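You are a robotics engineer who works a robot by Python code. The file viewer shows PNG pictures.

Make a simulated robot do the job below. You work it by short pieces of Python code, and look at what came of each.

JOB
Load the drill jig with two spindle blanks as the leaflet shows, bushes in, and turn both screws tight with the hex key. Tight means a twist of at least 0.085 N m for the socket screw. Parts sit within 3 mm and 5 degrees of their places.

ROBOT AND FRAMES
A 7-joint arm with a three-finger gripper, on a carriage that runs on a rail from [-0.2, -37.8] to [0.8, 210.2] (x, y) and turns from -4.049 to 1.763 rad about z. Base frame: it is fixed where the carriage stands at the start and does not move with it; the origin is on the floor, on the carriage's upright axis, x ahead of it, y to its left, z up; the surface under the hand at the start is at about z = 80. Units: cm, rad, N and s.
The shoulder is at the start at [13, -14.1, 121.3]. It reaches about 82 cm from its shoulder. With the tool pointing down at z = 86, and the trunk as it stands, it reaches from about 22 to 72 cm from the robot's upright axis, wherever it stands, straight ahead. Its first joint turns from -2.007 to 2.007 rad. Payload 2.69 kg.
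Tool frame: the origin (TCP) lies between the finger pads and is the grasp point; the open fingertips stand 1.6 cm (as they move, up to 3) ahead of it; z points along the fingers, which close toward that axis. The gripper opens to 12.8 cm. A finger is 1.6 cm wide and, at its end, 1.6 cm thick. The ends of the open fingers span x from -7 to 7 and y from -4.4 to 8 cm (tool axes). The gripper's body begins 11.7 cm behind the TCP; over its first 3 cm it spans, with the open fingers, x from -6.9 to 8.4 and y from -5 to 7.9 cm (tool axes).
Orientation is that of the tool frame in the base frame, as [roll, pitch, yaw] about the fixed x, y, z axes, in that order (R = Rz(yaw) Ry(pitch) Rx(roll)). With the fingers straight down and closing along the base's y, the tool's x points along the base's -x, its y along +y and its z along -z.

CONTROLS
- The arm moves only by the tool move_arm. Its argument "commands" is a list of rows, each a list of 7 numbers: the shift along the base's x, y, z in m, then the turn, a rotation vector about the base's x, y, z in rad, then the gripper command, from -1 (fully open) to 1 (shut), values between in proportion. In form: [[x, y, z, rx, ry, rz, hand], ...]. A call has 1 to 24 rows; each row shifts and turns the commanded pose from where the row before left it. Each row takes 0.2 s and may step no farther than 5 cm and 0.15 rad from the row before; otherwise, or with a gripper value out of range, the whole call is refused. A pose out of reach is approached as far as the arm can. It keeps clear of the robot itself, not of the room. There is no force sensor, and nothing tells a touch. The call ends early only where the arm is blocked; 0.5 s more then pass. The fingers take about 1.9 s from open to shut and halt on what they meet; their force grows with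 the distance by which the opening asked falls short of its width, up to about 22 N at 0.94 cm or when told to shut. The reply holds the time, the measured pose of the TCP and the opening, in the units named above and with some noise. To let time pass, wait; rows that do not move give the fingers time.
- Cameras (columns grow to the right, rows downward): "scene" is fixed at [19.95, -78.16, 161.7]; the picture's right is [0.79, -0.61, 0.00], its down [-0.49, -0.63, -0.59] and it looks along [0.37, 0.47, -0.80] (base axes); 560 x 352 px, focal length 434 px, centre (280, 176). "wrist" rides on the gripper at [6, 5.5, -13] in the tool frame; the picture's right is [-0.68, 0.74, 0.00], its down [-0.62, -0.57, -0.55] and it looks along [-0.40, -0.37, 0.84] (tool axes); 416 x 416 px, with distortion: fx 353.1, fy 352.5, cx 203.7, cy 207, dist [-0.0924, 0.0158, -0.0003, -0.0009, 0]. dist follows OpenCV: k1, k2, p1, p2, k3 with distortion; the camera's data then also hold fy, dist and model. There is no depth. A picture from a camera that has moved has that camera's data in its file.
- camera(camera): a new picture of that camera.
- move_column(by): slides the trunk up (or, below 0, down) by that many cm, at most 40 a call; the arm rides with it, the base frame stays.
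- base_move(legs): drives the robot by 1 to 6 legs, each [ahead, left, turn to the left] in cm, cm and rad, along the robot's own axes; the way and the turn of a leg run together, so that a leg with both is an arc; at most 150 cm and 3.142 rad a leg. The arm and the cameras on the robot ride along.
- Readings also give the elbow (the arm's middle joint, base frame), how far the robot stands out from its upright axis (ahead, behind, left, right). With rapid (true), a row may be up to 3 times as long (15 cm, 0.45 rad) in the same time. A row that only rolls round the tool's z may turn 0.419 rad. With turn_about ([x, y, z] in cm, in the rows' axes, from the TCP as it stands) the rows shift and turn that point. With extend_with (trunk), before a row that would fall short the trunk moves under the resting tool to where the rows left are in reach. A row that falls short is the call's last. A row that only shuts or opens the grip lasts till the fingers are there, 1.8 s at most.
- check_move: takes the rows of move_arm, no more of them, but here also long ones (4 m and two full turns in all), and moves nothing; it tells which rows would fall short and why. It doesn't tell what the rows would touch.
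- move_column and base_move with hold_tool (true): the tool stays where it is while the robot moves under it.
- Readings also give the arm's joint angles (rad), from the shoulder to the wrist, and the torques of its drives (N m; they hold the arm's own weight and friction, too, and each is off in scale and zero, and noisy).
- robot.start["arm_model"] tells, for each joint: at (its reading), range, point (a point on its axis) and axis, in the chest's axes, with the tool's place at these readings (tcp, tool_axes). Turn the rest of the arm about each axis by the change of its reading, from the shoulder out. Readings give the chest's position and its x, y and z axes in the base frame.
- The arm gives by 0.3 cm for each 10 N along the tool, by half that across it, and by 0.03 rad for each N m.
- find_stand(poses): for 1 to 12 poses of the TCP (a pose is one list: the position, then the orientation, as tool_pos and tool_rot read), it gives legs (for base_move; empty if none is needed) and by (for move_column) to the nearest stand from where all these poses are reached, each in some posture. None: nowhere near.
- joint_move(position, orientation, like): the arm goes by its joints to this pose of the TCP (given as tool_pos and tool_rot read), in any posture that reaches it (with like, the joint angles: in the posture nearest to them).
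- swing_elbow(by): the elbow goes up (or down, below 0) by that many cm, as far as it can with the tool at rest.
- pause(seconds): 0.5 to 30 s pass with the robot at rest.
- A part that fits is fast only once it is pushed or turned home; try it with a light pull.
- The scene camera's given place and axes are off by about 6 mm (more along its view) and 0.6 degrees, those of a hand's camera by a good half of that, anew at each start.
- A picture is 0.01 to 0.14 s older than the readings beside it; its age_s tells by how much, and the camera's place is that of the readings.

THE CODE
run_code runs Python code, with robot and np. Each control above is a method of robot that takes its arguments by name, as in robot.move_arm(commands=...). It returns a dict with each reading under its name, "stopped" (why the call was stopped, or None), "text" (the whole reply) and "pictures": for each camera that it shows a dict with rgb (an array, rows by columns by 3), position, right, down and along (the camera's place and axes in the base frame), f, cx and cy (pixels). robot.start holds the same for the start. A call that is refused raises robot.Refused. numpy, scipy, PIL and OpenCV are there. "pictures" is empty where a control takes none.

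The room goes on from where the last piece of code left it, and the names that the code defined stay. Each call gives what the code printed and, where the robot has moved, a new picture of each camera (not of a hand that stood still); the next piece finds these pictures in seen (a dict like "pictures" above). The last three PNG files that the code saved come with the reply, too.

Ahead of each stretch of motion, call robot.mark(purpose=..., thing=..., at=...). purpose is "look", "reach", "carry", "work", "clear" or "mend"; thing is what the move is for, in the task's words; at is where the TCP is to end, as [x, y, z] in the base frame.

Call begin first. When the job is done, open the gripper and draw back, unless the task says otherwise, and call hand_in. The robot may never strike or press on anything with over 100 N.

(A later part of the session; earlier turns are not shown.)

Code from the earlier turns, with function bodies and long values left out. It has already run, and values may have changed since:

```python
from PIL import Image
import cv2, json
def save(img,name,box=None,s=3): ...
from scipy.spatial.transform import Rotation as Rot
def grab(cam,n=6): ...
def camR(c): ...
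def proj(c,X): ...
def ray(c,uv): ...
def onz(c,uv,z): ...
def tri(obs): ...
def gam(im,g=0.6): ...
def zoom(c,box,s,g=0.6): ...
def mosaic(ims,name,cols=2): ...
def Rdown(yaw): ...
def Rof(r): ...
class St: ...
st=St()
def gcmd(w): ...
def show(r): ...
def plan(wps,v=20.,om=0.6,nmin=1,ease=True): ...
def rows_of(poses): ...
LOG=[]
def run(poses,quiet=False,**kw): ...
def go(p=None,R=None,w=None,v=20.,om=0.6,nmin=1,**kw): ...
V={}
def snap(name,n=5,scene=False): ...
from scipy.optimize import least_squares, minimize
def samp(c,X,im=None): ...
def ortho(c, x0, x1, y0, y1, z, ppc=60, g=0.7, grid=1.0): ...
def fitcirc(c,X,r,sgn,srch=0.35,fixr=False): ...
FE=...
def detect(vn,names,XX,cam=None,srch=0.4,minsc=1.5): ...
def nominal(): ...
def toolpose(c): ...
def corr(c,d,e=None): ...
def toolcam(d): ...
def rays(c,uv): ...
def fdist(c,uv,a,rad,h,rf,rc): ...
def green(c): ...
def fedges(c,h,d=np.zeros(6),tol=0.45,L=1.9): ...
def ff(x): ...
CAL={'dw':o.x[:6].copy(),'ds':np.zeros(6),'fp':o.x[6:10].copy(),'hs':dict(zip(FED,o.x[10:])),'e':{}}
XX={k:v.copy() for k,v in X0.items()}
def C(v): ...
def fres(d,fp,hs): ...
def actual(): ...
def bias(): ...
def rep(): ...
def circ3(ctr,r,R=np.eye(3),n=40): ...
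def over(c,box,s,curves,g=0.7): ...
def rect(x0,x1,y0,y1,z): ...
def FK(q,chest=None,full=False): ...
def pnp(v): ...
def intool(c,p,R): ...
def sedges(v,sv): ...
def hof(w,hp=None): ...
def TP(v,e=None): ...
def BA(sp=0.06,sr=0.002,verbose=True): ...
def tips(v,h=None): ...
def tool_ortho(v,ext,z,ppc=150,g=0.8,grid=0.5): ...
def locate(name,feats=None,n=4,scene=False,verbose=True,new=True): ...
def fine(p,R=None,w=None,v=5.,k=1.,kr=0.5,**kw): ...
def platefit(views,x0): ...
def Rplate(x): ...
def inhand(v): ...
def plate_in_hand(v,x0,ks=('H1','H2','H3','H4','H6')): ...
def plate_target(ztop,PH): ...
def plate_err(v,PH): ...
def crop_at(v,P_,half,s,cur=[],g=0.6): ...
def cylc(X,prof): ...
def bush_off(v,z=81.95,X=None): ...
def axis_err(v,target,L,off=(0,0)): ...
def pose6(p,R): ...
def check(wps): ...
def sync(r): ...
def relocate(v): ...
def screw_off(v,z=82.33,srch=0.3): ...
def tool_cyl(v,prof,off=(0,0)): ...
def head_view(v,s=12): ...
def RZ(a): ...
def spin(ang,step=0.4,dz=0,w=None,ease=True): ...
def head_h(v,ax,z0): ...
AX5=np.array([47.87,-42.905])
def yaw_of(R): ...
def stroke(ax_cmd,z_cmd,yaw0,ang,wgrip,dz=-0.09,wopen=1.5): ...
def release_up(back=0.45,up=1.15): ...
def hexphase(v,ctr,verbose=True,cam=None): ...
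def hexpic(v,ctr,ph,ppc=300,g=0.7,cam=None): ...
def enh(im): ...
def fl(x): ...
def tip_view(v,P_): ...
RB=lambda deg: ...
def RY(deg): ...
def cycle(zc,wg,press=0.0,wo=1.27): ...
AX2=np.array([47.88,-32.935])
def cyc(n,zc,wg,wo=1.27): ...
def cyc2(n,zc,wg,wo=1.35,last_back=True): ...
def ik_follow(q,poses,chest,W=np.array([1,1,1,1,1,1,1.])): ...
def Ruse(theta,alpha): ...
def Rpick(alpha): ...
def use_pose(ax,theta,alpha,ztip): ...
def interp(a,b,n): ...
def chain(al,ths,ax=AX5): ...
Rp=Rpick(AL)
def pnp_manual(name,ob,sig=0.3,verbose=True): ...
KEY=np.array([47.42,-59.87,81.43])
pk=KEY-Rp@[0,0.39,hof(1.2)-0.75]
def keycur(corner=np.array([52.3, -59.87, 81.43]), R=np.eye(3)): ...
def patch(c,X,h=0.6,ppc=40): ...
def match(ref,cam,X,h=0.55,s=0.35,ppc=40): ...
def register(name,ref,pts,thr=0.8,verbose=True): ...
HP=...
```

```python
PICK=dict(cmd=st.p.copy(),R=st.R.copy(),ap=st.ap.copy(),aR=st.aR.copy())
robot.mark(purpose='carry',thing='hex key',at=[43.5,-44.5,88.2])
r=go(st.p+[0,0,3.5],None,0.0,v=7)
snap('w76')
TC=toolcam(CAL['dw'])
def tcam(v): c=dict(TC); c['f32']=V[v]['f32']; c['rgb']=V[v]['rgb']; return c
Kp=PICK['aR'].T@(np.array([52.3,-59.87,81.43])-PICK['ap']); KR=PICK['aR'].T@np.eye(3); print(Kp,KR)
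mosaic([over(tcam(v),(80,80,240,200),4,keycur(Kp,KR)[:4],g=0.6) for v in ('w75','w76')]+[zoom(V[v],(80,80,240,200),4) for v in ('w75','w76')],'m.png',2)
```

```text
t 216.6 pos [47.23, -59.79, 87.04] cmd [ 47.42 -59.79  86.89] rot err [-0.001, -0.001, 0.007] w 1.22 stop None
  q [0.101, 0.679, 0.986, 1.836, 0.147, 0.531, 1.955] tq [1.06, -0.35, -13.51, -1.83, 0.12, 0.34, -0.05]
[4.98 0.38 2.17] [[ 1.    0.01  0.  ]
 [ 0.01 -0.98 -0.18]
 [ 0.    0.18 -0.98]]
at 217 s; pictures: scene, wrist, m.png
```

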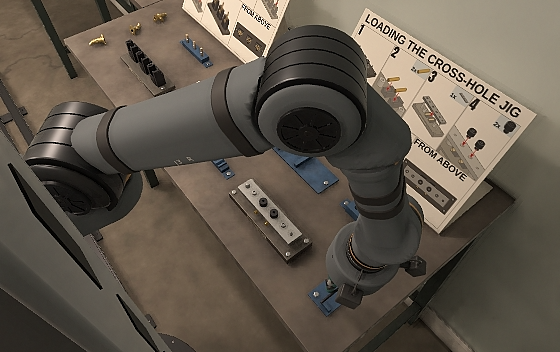

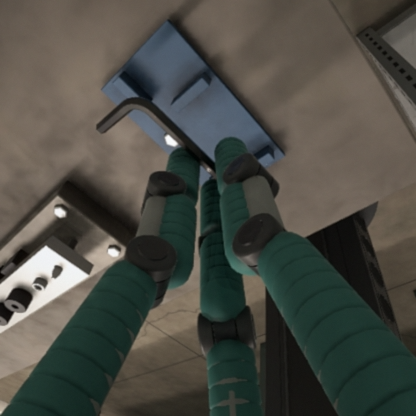

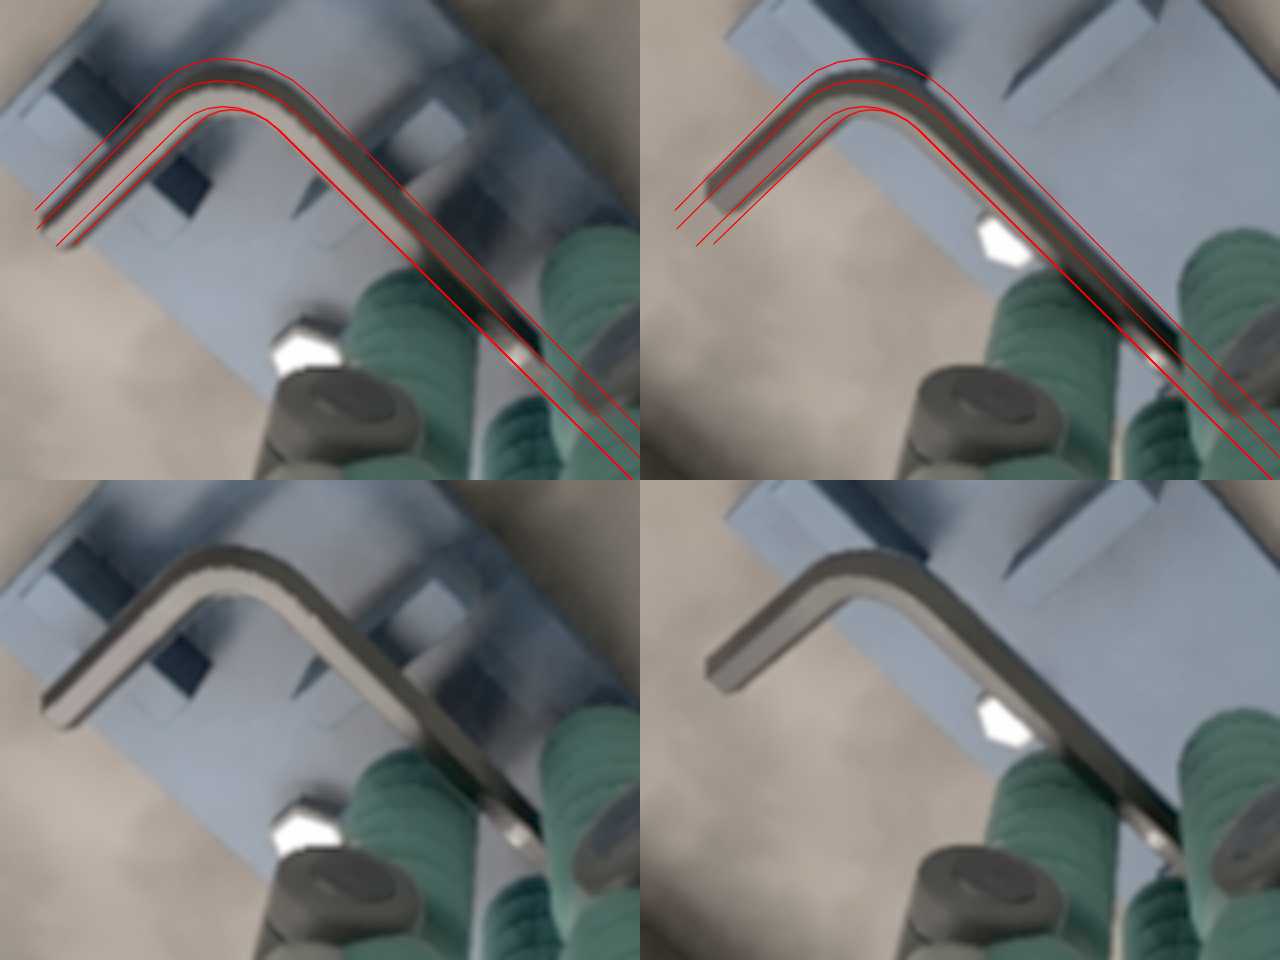

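```python
KD=dict(L=3.29,rb=0.9,af=0.5)
def keyframe(k):
    """k: x,y,z of corner in tool; roll (deg); yaw about key's short axis; pitch about normal -> corner, R(cols: toward corner, short arm, normal)"""
    a=np.radians(k[3]); R0=np.array([[1,0,0],[0,-np.cos(a),-np.sin(a)],[0,np.sin(a),-np.cos(a)]])
    return np.array(k[:3]),R0@Rot.from_rotvec(np.radians([0,k[4],k[5]])).as_matrix()
def keyedges(x0=-3.7,x1=None,kd=KD):
    rb,L=kd['rb'],kd['L']; Rr=kd['af']/np.sqrt(3)
    S=[(np.array([x,0,0]),np.array([0,-1.,0])) for x in np.arange(x0,-rb,0.15)]
    S+=[(np.array([-rb+rb*np.sin(s),rb-rb*np.cos(s),0]),np.array([np.sin(s),-np.cos(s),0])) for s in np.linspace(0,np.pi/2,9)]
    S+=[(np.array([0,y,0]),np.array([1.,0,0])) for y in np.arange(rb+0.15,(L-0.2) if x1 is None else x1,0.15)]
    E=[]
    for c0,u in S:
        n=np.array([0,0,1.]); t=np.cross(n,u)
        for a in np.radians(np.arange(0,360,60)):
            f=lambda b:u*np.cos(b)+n*np.sin(b)
            E.append((c0+Rr*f(a),t,f(a-np.pi/6),f(a+np.pi/6)))
    if x1 is None:
        u=np.array([1.,0,0]); n=np.array([0,0,1.]); f=lambda b:u*np.cos(b)+n*np.sin(b)
        for b in np.radians(np.arange(30,390,60)):
            for s in (-0.07,0,0.07): E.append((np.array([0,L,0])+kd['af']/2*f(b)+s*f(b+np.pi/2),f(b+np.pi/2),f(b),np.array([0,1.,0])))
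    return [np.array(x) for x in zip(*E)]
from scipy.ndimage import map_coordinates, gaussian_filter
def keyfit(v,k0,sig,x0=-3.7,x1=None,verbose=True,kd=KD,its=(3,1.5,1.0),cam=None):
    cam=tcam(v) if cam is None else cam; img=np.sqrt(V[v]['f32'].astype(float)+5); k=np.array(k0,float); P,T,N1,N2=keyedges(x0,x1,kd)
    gm=cv2.dilate(((green(V[v])>0.1)&(V[v]['f32'][...,1]>V[v]['f32'][...,2])).astype(np.uint8),np.ones((5,5)))
    for sr in its:
        c0,R=keyframe(k); X=c0+P@R.T; d=cam['position']-X; d/=np.linalg.norm(d,axis=1)[:,None]
        a,b=(N1@R.T*d).sum(1),(N2@R.T*d).sum(1)
        sil=(a*b<0)&(np.maximum(a,b)>0.35); cre=(a>0.35)&(b>0.35); ok=sil|(cre&(sr<2))
        uv=proj(cam,X); tt=proj(cam,X+0.05*T@R.T)-uv; tt/=np.linalg.norm(tt,axis=1)[:,None]; nn=np.stack([-tt[:,1],tt[:,0]],1)
        ok&=gm[uv[:,1].astype(int).clip(0,415),uv[:,0].astype(int).clip(0,415)]==0
        s=np.arange(-sr-0.6,sr+0.61,0.1); obs=[];idx=[];wt=[]
        for i in np.where(ok)[0]:
            q=uv[i]+s[:,None]*nn[i]-0.5
            pr=np.stack([np.mean([map_coordinates(img[...,ch],[q[:,1]+o*tt[i,1],q[:,0]+o*tt[i,0]],order=1) for o in (-1,-.5,0,.5,1)],0) for ch in range(3)],1)
            G=np.linalg.norm(pr[12:]-pr[:-12],axis=1); j=G.argmax()
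            if 0<j<len(G)-1 and G[j]>0.35: obs.append(uv[i]+s[j+6]*nn[i]); idx.append(i); wt.append(min(1,G[j]/1.5))
        obs=np.array(obs); idx=np.array(idx); wt=np.array(wt)
        def f(kk):
            c0,R=keyframe(kk); return np.r_[((proj(cam,c0+P[idx]@R.T)-obs)*nn[idx]).sum(1)*wt/0.5,(kk-k0)/sig]
        o=least_squares(f,k,loss='soft_l1',f_scale=0.7); k=o.x
    c0,R=keyframe(k); res=o.fun[:len(idx)]*0.5/wt
    if verbose: print(v,'k',k.round(3).tolist(),'tip',(c0+R[:,1]*kd['L']).round(3).tolist(),'n',len(idx),'rms %.2f'%np.sqrt(np.mean(res**2)))
    return k
k74=keyfit('w74',np.array([4.9,0.37,2.21,10.3,0,0]),np.array([.05,.03,.05,.5,.5,.5]))
k75=keyfit('w75',np.array([4.93,0.33,2.17,10.3,0,0]),np.array([.05,.03,.05,5,1,1]))
k76=keyfit('w76',np.array([4.93,0.33,2.17,30,0,0]),np.array([.1,.05,.1,5,1,1]))
mosaic([over(tcam(v),(85,85,205,175),5.5,keycur(*keyframe(k))[:4],g=0.6) for v,k in (('w74',k74),('w75',k75),('w76',k76))],'m.png',2)
def kpose(ax,theta,ztip,k):
    c0,R=keyframe(k); th=np.radians(theta); Rw=np.array([[-np.sin(th),0,-np.cos(th)],[np.cos(th),0,-np.sin(th)],[0,-1,0]]); Rt=Rw@R.T
    return np.r_[ax,ztip]-Rt@(c0+R[:,1]*KD['L']),Rt
print(kpose(AX5,-90,84.6,k76),use_pose(AX5,-90,30,84.6))
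q=np.array(st.last['joint angles']); ch=st.last['chest position']
for th0 in (15,-30):
    P_=interp((st.p,st.R),kpose(AX5,th0,88,k76),20)+[kpose(AX5,t,84.6,k76) for t in range(th0,-121,-15)]
    o=ik_follow(q,P_,ch)
    for t,(qq,e,s,el,wr) in zip(range(th0,-121,-15),o[20:]): print(t,qq.round(2),round(e,4),round(s,3),wr.round(0))
    for ax in (AX5,AX2): print(th0,check([kpose(ax,th0,88,k76)]+[kpose(ax,t,84.6,k76) for t in range(th0,-121,-15)])[:140])
```

```text
w74 k [4.87, 0.385, 2.2, 9.776, 0.766, -0.009] tip [4.87, -2.857, 2.758] n 102 rms 0.37
w75 k [4.91, 0.327, 2.165, 10.651, 0.549, 0.264] tip [4.895, -2.906, 2.773] n 81 rms 0.36
w76 k [4.865, 0.285, 2.117, 26.109, -1.722, -1.248] tip [4.937, -2.669, 3.564] n 77 rms 0.23
(array([ 43.08, -40.73,  88.67]), array([[ 1.  ,  0.01, -0.04],
       [-0.03, -0.44, -0.9 ],
       [-0.02,  0.9 , -0.44]])) (array([ 42.99, -40.67,  88.78]), array([[ 1.  ,  0.  ,  0.  ],
       [ 0.  , -0.5 , -0.87],
       [ 0.  ,  0.87, -0.5 ]]))
15 [-1.04  2.33  1.39  1.8   1.29  1.32 -2.02] 0.0 0.307 [ 22. -54. 101.]
0 [-1.04  2.32  1.4   2.1   1.6   1.49 -2.38] 0.0 0.324 [ 21. -47. 101.]
-15 [-1.17  2.27  1.46  2.27  1.84  1.89 -2.61] 0.0 0.306 [ 21. -39. 101.]
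-30 [-1.27  1.99  1.52  2.36  2.14  2.33 -2.56] 0.0 0.244 [ 22. -33. 101.]
-45 [-1.    1.2   1.62  2.45  2.79  2.44 -2.01] 0.0 0.096 [ 26. -26. 101.]
-60 [-0.93  1.2   1.62  2.45  2.79  2.44 -1.92] 0.2163 0.096 [ 27. -28. 101.]
-75 [-0.93  1.2   1.62  2.45  2.79  2.44 -1.81] 0.4446 0.096 [ 27. -28. 101.]
-90 [-0.93  1.2   1.62  2.45  2.79  2.44 -1.68] 0.6785 0.096 [ 27. -28. 101.]
-105 [-0.93  1.2   1.62  2.45  2.79  2.44 -1.55] 0.9111 0.096 [ 27. -28. 101.]
-120 [-0.81  1.4   1.77  2.45  2.79  2.48 -1.55] 1.0252 0.07 [ 24. -31.  99.]
15 would fall short: row 11 (row 11: joint 5 at its end (1 is at the shoulder); short by 0.5 cm and 0.087 rad; another posture of the arm reach
15 would fall short: row 11 (row 11: joint 5 at its end (1 is at the shoulder); short by 1.7 cm and 0.314 rad; another posture of the arm reach
-30 [-1.87  2.33  1.4   2.11  0.66 -1.8   2.15] 0.0 0.293 [ 22. -33. 101.]
-45 [-1.85  2.02  1.4   2.07  1.09 -1.65  2.24] 0.0 0.347 [ 26. -26. 101.]
-60 [-1.75  1.73  1.38  1.94  1.44 -1.43  2.13] 0.0 0.335 [ 31. -21. 101.]
-75 [-1.6   1.48  1.39  1.76  1.84 -1.32  1.93] 0.0 0.315 [ 37. -18. 101.]
-90 [-1.42  1.25  1.43  1.54  2.24 -1.37  1.75] 0.0 0.299 [ 44. -16. 101.]
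-105 [-1.22  1.05  1.49  1.28  2.62 -1.56  1.66] 0.0 0.266 [ 51. -16. 101.]
-120 [-1.17  1.08  1.48  1.28  2.62 -1.5   1.71] 0.2051 0.267 [ 53. -19. 101.]
-30 would fall short: row 8 (row 8: joint 5 at its end (1 is at the shoulder); short by 0.4 cm and 0.07 rad; another posture of the arm reaches 
-30 would fall short: row 8 (row 8: joint 5 at its end (1 is at the shoulder); short by 1.6 cm and 0.314 rad; another posture of the arm reaches
at 217 s; pictures: scene, wrist, m.png
```

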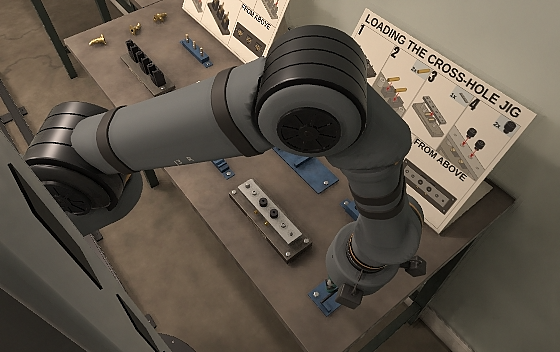

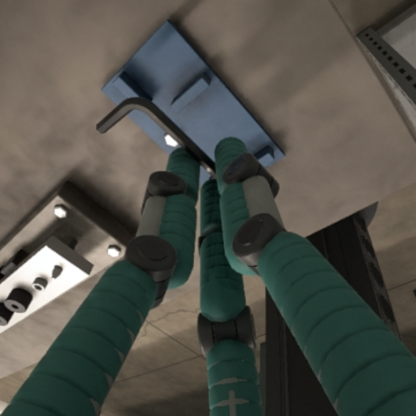

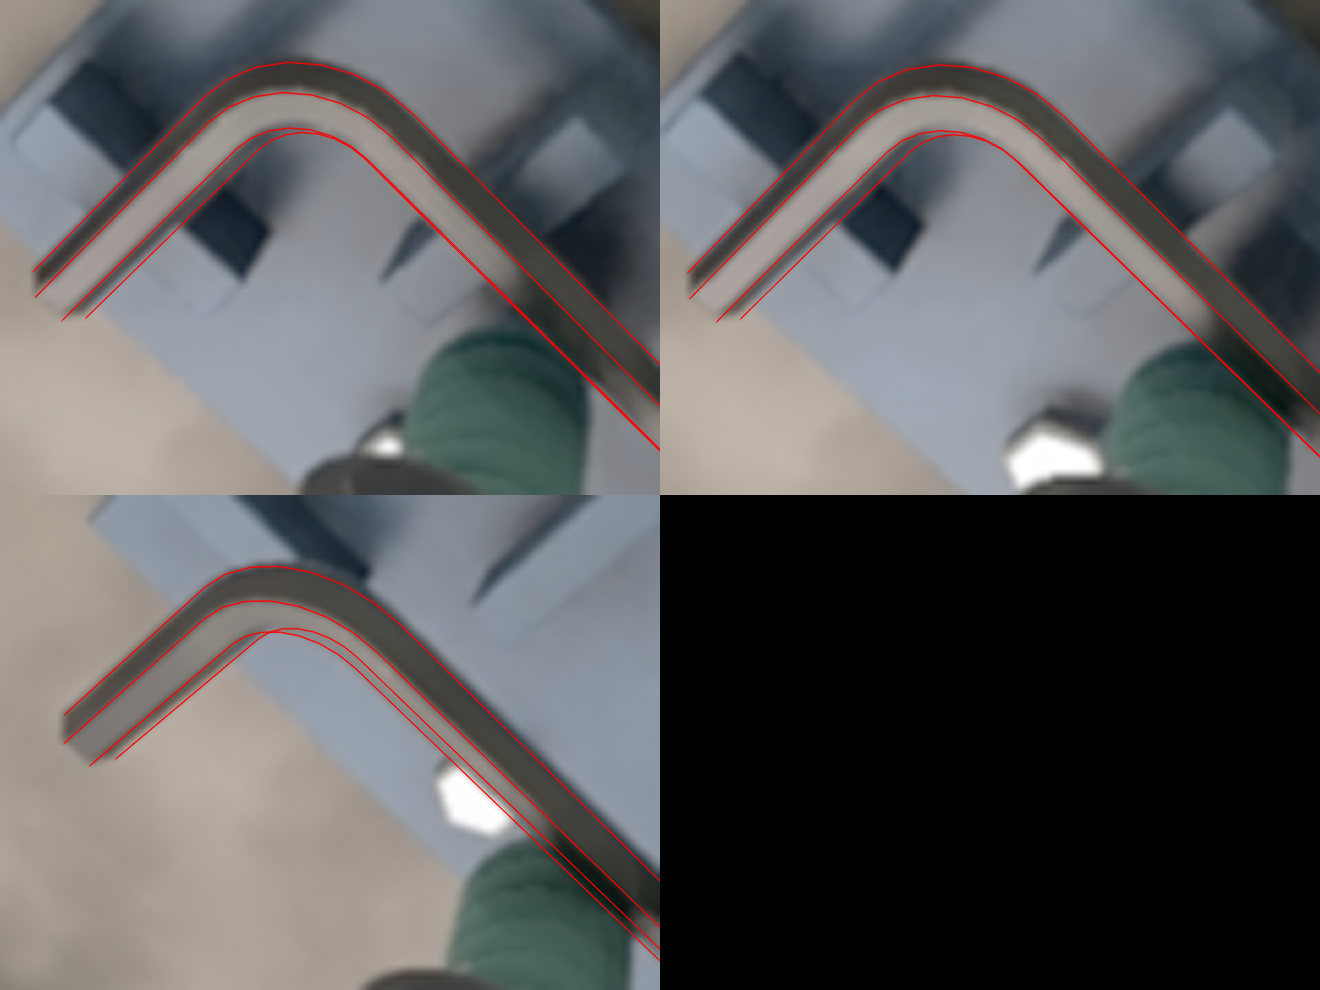

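```python
K=np.array([4.9,0.30,2.16,27.0,-0.8,-0.8]); K=keyfit('w76',K,np.array([.05,.03,.05,3,1,1]))
TH0=-32
p1,R1=kpose(AX5,TH0,87.6,K); p2,_=kpose(AX5,TH0,85.9,K)
poses=plan([(p1,R1,0.0),(p2,R1,0.0)],v=14,om=0.62)
c0,Rk=keyframe(K); tipT=c0+Rk[:,1]*KD['L']
for p,R,w in poses[::2]: print((p+R@tipT).round(1),(p+R@[1.2,-1.5,2.8]).round(1),(p+R@[-1.2,-1.5,2.8]).round(1))
print(robot.check_move(commands=rows_of(poses))['text'])
robot.mark(purpose='carry',thing='hex key',at=[float(x) for x in p2.round(1)])
r=run(poses)
print(r['text'])
```

```text
w76 k [4.862, 0.276, 2.141, 26.119, -1.838, -1.297] tip [4.937, -2.677, 3.588] n 78 rms 0.23
[ 52.2 -55.9  84. ] [ 48.5 -57.3  84.5] [ 46.1 -57.4  84.5]
[ 51.4 -53.8  84.6] [ 47.9 -55.6  85. ] [ 45.5 -56.   84.8]
[ 50.7 -51.7  85.1] [ 47.4 -53.8  85.6] [ 45.1 -54.6  85.3]
[ 50.  -49.6  85.7] [ 46.9 -52.1  86.3] [ 44.8 -53.2  85.9]
[ 49.4 -47.6  86.2] [ 46.5 -50.3  87. ] [ 44.6 -51.7  86.7]
[ 48.7 -45.6  86.8] [ 46.1 -48.5  87.8] [ 44.5 -50.2  87.6]
[ 48.1 -43.7  87.4] [ 45.8 -46.6  88.7] [ 44.4 -48.6  88.7]
[ 47.9 -42.9  85.9] [ 45.6 -45.9  87.4] [ 44.3 -47.9  87.4]
every row is in reach
t 221.3 pos [43.41, -45.99, 90.14] cmd [ 43.47 -45.79  89.99] rot err [0.003, 0.002, 0.007] w 1.11 stop None
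  q [0.946, -2.121, 1.333, 2.354, 1.831, -1.274, 2.519] tq [0.87, 0.24, -9.98, 3.39, 0.88, -0.86, -0.02]
time_s: 221.3
tool_pos: [43.41, -45.99, 90.14]
tool_rot: [2.03, 0.021, 0.987]
grip_width: 1.11
joint angles: [0.946, -2.121, 1.333, 2.354, 1.831, -1.274, 2.519]
joint torques: [0.87, 0.24, -9.98, 3.39, 0.88, -0.86, -0.02]
elbow: [26.15, -23.64, 123.84]
joints allow a turn about the tool's z of: [0.698, -6.109]
trunk travel left (down, up): [-84.5, 14.5]
robot x, y, heading: [-0.03, -37.04, -0.001]
stands out: [46.9, 21.9, 268.4, 21.9]
chest position: [-0.15, -37.22, 121.0]
chest axes: [[1.0, -0.0033, 0.0], [0.0033, 1.0, -0.0001], [0.0, 0.0001, 1.0]]
at 221 s; pictures: scene, wrist
```

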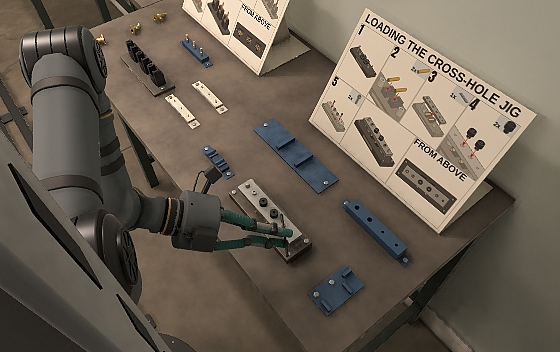

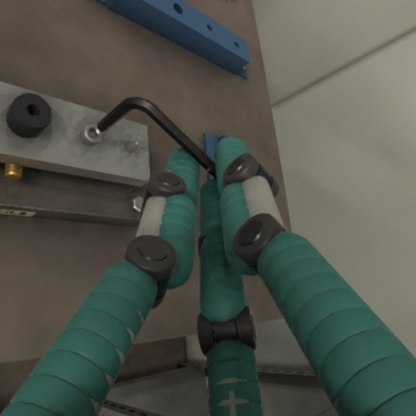

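```python
snap('w77',6,scene=True)
print([ (l['grip_width']) for l in LOG[-6:]])
k77=keyfit('w77',K,np.array([.08,.05,.08,4,1.5,1.5]))
c=C('w77')
cur=[circ3(XX['sA'],0.5),circ3(XX['sA'],0.3),circ3([47.82,-39.74,85.45],0.88),circ3(XX['J4'],0.45),circ3(XX['BH3'],0.3),circ3(XX['BH4'],0.3),circ3(XX['BH2'],0.5)]
Image.fromarray(over(c,(0,0,260,230),5,cur,g=0.6)).save('o.png')
Image.fromarray(over(tcam('w77'),(70,85,220,185),8,keycur(*keyframe(k77))[:4],g=0.55)).save('o2.png')
Image.fromarray(zoom(V['w77s'],(240,180,320,270),12,0.6)).save('o3.png')
```

```text
[1.89, 1.89, 1.89, 1.26, 1.22, 1.11]
w77 k [4.868, 0.273, 2.179, 27.866, -1.302, -1.416] tip [4.95, -2.635, 3.716] n 78 rms 0.35
at 221 s; pictures: o.png, o2.png, o3.png
```

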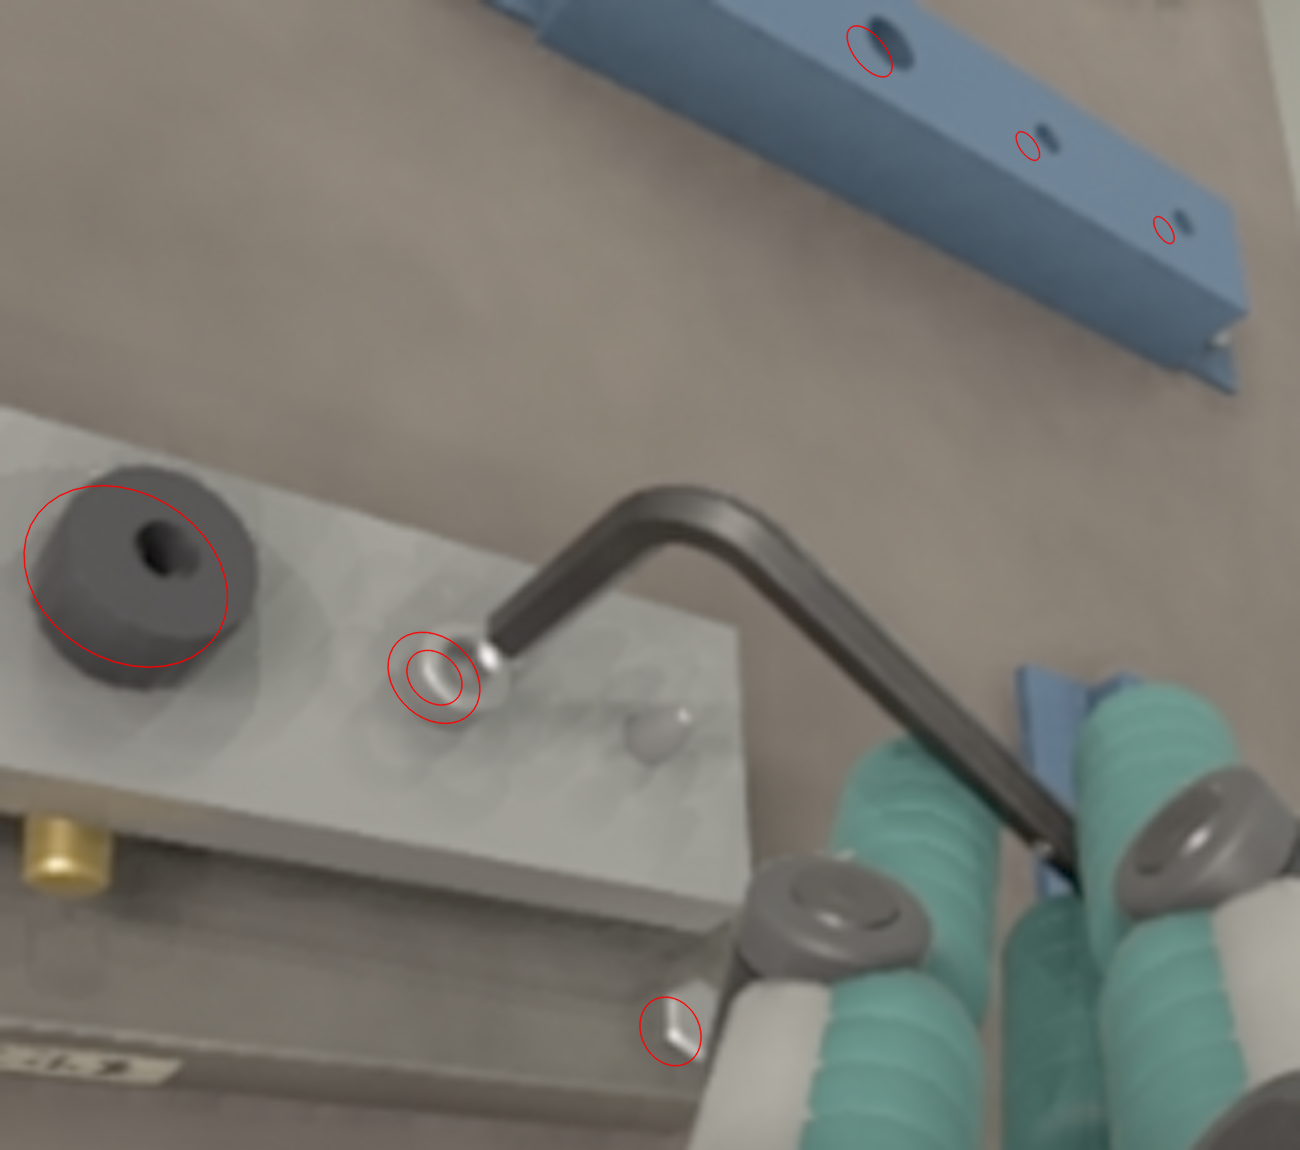

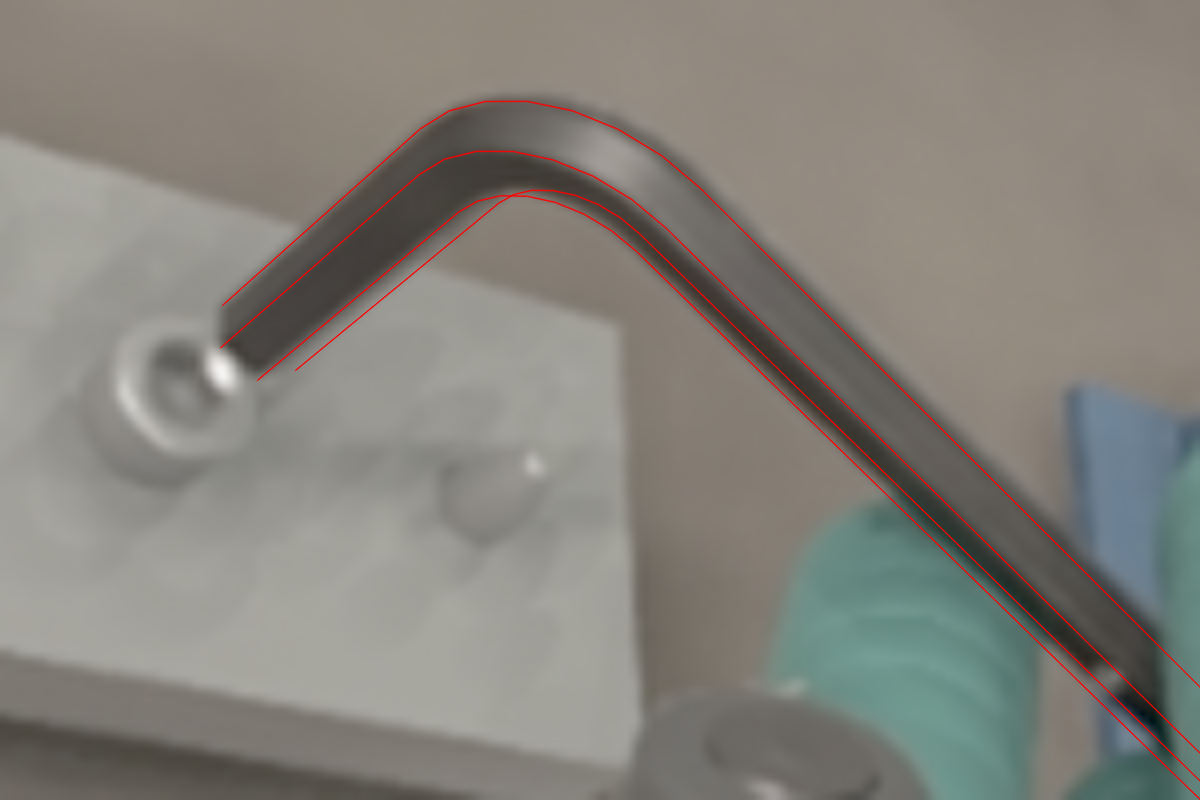

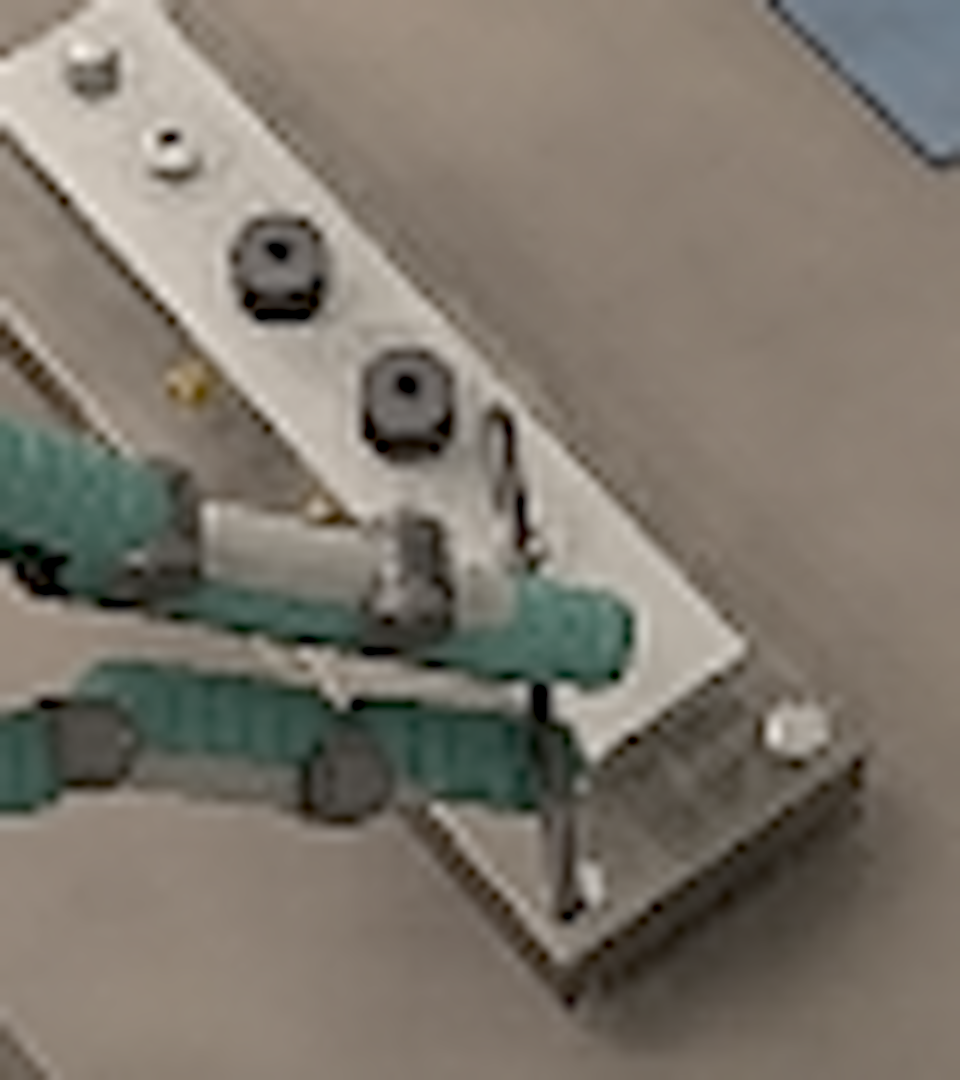

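```python
ims=[ortho(C(v),45.5,50.3,-48,-28,84.28,ppc=50,g=0.7) for v in ('w59','w62','w66','w69')]
mosaic(ims,'m.png',1)
print({v:(TP(v)[0].round(1).tolist(),C(v)['position'].round(1).tolist()) for v in ['w%d'%i for i in range(50,72)]})
```

```text
{'w50': ([47.9, -42.9, 87.4], [51.2, -50.0, 100.2]), 'w51': ([47.9, -42.9, 88.6], [54.0, -47.8, 101.4]), 'w52': ([47.8, -42.9, 87.3], [51.8, -49.7, 100.1]), 'w53': ([48.0, -42.9, 88.5], [54.0, -47.9, 101.3]), 'w54': ([47.9, -43.0, 88.5], [41.8, -38.1, 101.3]), 'w55': ([47.9, -42.9, 87.3], [51.9, -49.7, 100.1]), 'w56': ([47.9, -42.9, 88.6], [54.0, -47.8, 101.4]), 'w57': ([47.8, -42.9, 87.5], [55.5, -44.2, 100.3]), 'w58': ([47.8, -42.9, 88.6], [55.5, -44.2, 101.4]), 'w59': ([70.4, -55.1, 86.7], [71.7, -47.4, 99.5]), 'w60': ([70.1, -55.4, 84.6], [71.5, -47.6, 97.4]), 'w61': ([70.1, -55.2, 84.5], [71.5, -47.5, 97.3]), 'w62': ([47.7, -33.0, 89.3], [49.0, -25.3, 102.1]), 'w63': ([47.9, -33.0, 89.1], [49.2, -25.3, 101.9]), 'w64': ([48.0, -32.9, 88.5], [49.4, -25.2, 101.3]), 'w65': ([47.9, -33.0, 87.5], [49.3, -25.3, 100.3]), 'w66': ([47.9, -32.9, 87.2], [53.6, -27.5, 100.0]), 'w67': ([47.9, -33.0, 87.4], [53.7, -27.6, 100.1]), 'w68': ([47.9, -33.0, 87.5], [53.7, -27.5, 100.3]), 'w69': ([48.0, -32.8, 87.4], [44.6, -25.7, 100.1]), 'w70': ([47.9, -33.0, 87.3], [44.5, -25.9, 100.1]), 'w71': ([47.9, -32.9, 87.3], [44.4, -25.9, 100.1])}
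at 221 s; pictures: m.png
```

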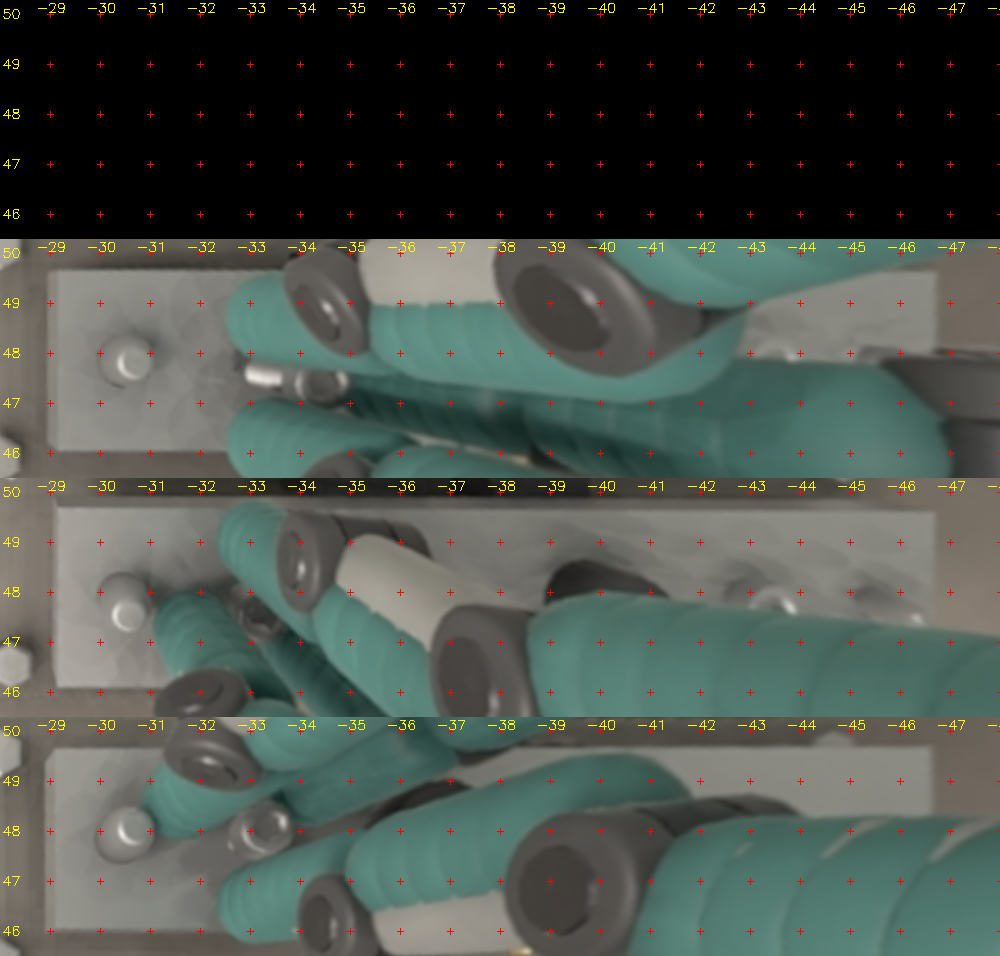

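```python
PX=lambda y:47.88+0.0015*(y+32.9)
PM=dict(hw=1.8,y0=-29.13,y1=-46.71,zt=84.28,zb=83.28,rbush=0.88,zbush=85.45)
BU=[np.array([47.87,-36.15]),np.array([47.86,-39.72])]
def jigedges(cam,parts=('plate','bush','holes')):
    X=[];T=[];G=[]
    def add(P_,T_,g):
        for p,t in zip(P_,T_): X.append(p);T.append(t);G.append(g)
    o=cam['position']
    if 'plate' in parts:
        ys=np.arange(PM['y1']+0.3,PM['y0']-0.2,0.3); xs=np.arange(-1.5,1.6,0.2)
        for sg in (1,-1):
            add([[PX(y)+sg*PM['hw'],y,PM['zt']] for y in ys],[[0,1,0]]*len(ys),'x%+d'%sg)
        for nm in ('y0','y1'): add([[PX(PM[nm])+x,PM[nm],PM['zt']] for x in xs],[[1,0,0]]*len(xs),nm)
    if 'bush' in parts:
        for i,b in enumerate(BU):
            a0=np.arctan2(b[1]-o[1],b[0]-o[0]); aa=a0+np.radians(np.arange(-75,76,10))
            add([[b[0]+PM['rbush']*np.cos(a),b[1]+PM['rbush']*np.sin(a),PM['zbush']] for a in aa],[[-np.sin(a),np.cos(a),0] for a in aa],'bush%d'%i)
    if 'holes' in parts:
        for k in ('BH1','BH2','BH3','BH4'):
            aa=np.radians(np.arange(0,360,30)); add([XX[k]+FE[k][0]*np.array([np.cos(a),np.sin(a),0]) for a in aa],[[-np.sin(a),np.cos(a),0] for a in aa],k)
    return np.array(X,float),np.array(T,float),np.array(G)
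def occl(v,k=None):
    f=V[v]['f32']; gm=((green(V[v])>0.06)&(f[...,1]>f[...,2])).astype(np.uint8)
    gm=cv2.morphologyEx(gm,cv2.MORPH_OPEN,np.ones((3,3)))
    if k is not None:
        cv2.fillPoly(gm,[np.array([[145,170],[185,145],[215,130],[250,140],[292,175],[300,215],[416,330],[416,416],[0,416],[0,400],[122,250]])],1)
        for cv_ in keycur(*keyframe(k)): cv2.polylines(gm,[proj(TC,cv_).astype(np.int32)],False,1,3)
    return cv2.dilate(gm,np.ones((7,7)))
def edgeobs(v,cam,X,T,sr,gm,gmin=0.25):
    img=V[v].setdefault('sq',np.sqrt(V[v]['f32'].astype(float)+5))
    front=(X-cam['position'])@cam['along']>0.72*np.linalg.norm(X-cam['position'],axis=1)
    uv=proj(cam,X); tt=proj(cam,X+0.02*T)-uv; tt/=np.linalg.norm(tt,axis=1)[:,None]; nn=np.stack([-tt[:,1],tt[:,0]],1)
    ok=front&(uv.min(1)>4)&(uv.max(1)<412); ok&=gm[uv[:,1].astype(int).clip(0,415),uv[:,0].astype(int).clip(0,415)]==0
    s=np.arange(-sr-0.6,sr+0.61,0.1); obs=[];idx=[];wt=[]
    for i in np.where(ok)[0]:
        q=uv[i]+s[:,None]*nn[i]-0.5
        pr=np.stack([np.mean([map_coordinates(img[...,ch],[q[:,1]+o*tt[i,1],q[:,0]+o*tt[i,0]],order=1) for o in (-1,-.5,0,.5,1)],0) for ch in range(3)],1)
        G=np.linalg.norm(pr[12:]-pr[:-12],axis=1); j=G.argmax()
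        if 0<j<len(G)-1 and G[j]>gmin:
            m=np.where(G>0.7*G[j],G-0.7*G[j],0)*(np.abs(np.arange(len(G))-j)<12)
            obs.append(uv[i]+(m@s[6:-6])/m.sum()*nn[i]); idx.append(i); wt.append(min(1,G[j]/1.2))
    idx=np.array(idx,int); return idx,np.array(obs),nn[idx],np.array(wt)
def jigfit(v,k=None,e=None,its=(6,3,1.5),verbose=True,parts=('plate','bush','holes')):
    c=V[v]; p,R=toolpose(c); e0=np.r_[(c['tp']-p)/2,Rot.from_matrix(c['tR']@R.T).as_rotvec()/3]; e=e0.copy() if e is None else e.copy(); gm=occl(v,k)
    for sr in its:
        cam=corr(c,CAL['dw'],e); X,T,G=jigedges(cam,parts); idx,ob,nn,wt=edgeobs(v,cam,X,T,sr,gm)
        f=lambda e:np.r_[((proj(corr(c,CAL['dw'],e),X[idx])-ob)*nn).sum(1)*wt/0.5,(e-e0)[:3]/0.15,(e-e0)[3:]/0.004]
        o=least_squares(f,e,loss='soft_l1',f_scale=0.7); e=o.x
    CAL['e'][v]=e; p,R=TP(v); res=o.fun[:len(idx)]*0.5/wt
    if verbose: print(v,'at',p,'e',e.round(3).tolist(),{str(g):(int((G[idx]==g).sum()),round(float(np.median(res[G[idx]==g])),2),round(float(np.std(res[G[idx]==g])),2)) for g in np.unique(G[idx])})
    return p,R
c=C('w77')
pnp_manual('w77',[(XX[k],proj(c,XX[k])[0]+np.array(d)/5) for k,d in (('BH2',(20,-7)),('BH3',(19,-7)),('BH4',(19,-8)),('sA',(29,-13)))]+[(np.array([47.82,-39.74,85.45]),proj(c,[47.82,-39.74,85.45])[0]+np.array([39,-25])/5)],0.5)
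p,R=jigfit('w77',k77,CAL['e']['w77'],its=(3,1.5,1.2))
c=C('w77'); X,T,G=jigedges(c)
cur=[X[G==g] for g in np.unique(G) if g not in('y0','BH1','bush0')]+[circ3(XX['sA'],0.5),circ3(XX['sA'],0.3),circ3(np.r_[AX5,84.28],0.5),circ3(np.r_[BU[1],84.28],0.88),circ3(XX['J4'],0.45)]
cur=[x[x[:,1]<-37.5] for x in cur]
Image.fromarray(over(c,(0,70,170,220),8,cur,g=0.7)).save('o.png')
c0,Rk=keyframe(k77); print('tip',p+R@(c0+Rk[:,1]*3.29),'dir',R@Rk[:,1],'bias',p-st.p,Rot.from_matrix(R@st.R.T).as_rotvec().round(4).tolist())
```

```text
w77 at [ 43.29 -45.82  89.97] bias [-0.18 -0.03 -0.02] rot [0.0058, 0.0064, 0.0096] [[-0.0, -0.2], [-0.1, -0.1], [-0.3, 0.2], [0.6, -0.4], [-0.6, 1.5]]
w77 at [ 43.28 -45.83  89.95] e [-0.147, 0.155, -0.243, 0.005, -0.002, 0.0] {'BH2': (11, 0.01, 0.1), 'BH3': (12, 0.07, 0.1), 'BH4': (12, 0.11, 0.1), 'bush1': (16, 0.12, 0.33), 'x+1': (19, -0.12, 0.11), 'x-1': (23, 0.02, 0.12), 'y1': (11, 0.01, 0.09)}
tip [ 47.75 -42.93  85.85] dir [ 0.02 -0.01 -1.  ] bias [-0.19 -0.04 -0.04] [0.01, 0.0042, 0.0093]
at 221 s; pictures: o.png
```

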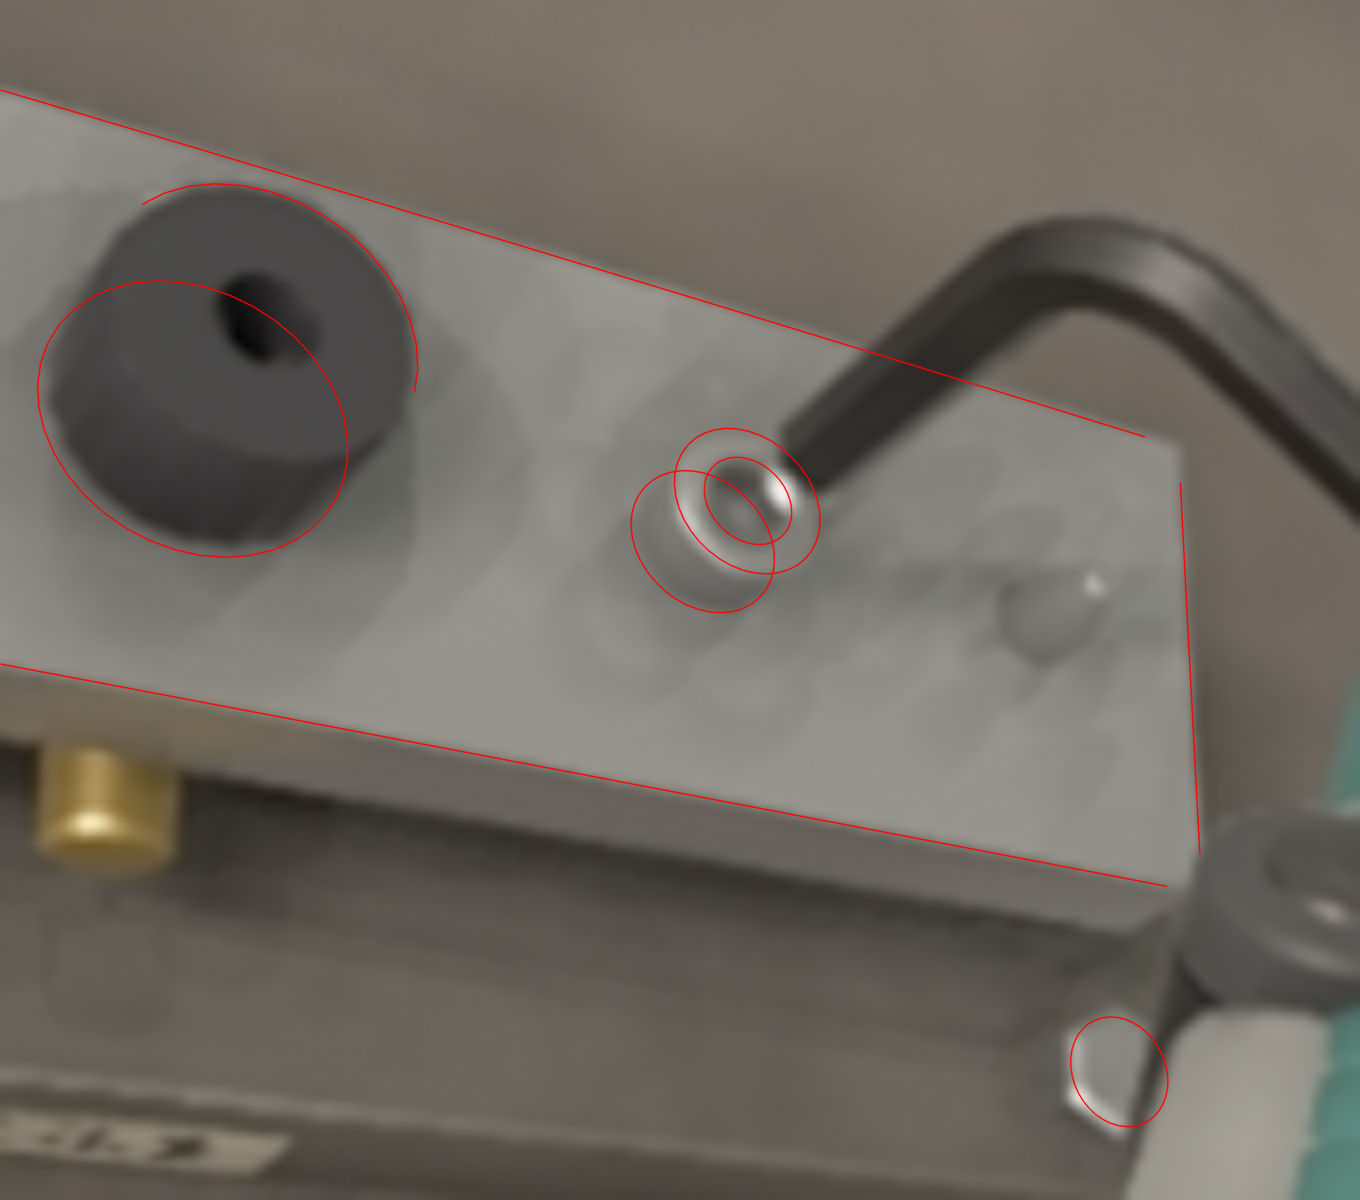

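```python
def keyworld(v,k):
    p,R=TP(v); c0,Rk=keyframe(k); return p+R@c0,R@Rk
cs=C('w77s'); cw,Rw=keyworld('w77',k77)
axis=[cw+np.array([[-9.2,0,0],[-0.9,0,0],[-0.26,0.26,0],[0,0.9,0],[0,3.29,0]])@Rw.T]
cur=axis+[circ3(np.r_[b,85.45],0.85) for b in BU]+[circ3(XX['sB'],0.5),circ3(XX['J3'],0.5)]+[np.array([[PX(-46.7)-1.8,-40,84.28],[PX(-46.7)-1.8,-46.71,84.28],[PX(-46.7)+1.8,-46.71,84.28],[PX(-30)+1.8,-29.13,84.28]])]
Image.fromarray(over(cs,(250,190,315,262),16,cur,g=0.7)).save('o.png')
for ax in (AX5,AX2):
    for ths in (range(-32,-125,-6),range(-32,31,6)):
        print(ax,list(ths)[-1],check([kpose(ax,t,84.6,k77) for t in ths])[:200])
```

```text
[ 47.87 -42.91] -122 would fall short: row 16 (row 16: joint 5 at its end (1 is at the shoulder); short by 0.4 cm and 0.087 rad; another posture of the arm reaches the last pose; with extend_with the robot looks for a pla
[ 47.87 -42.91] 28 every row is in reach
[ 47.88 -32.94] -122 would fall short: row 14, 15, 16 (row 14: joint 5 at its end (1 is at the shoulder); short by 0.7 cm and 0.105 rad; another posture of the arm reaches the last pose; with extend_with the robot looks f
[ 47.88 -32.94] 28 every row is in reach
at 221 s; pictures: scene, wrist, o.png
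```

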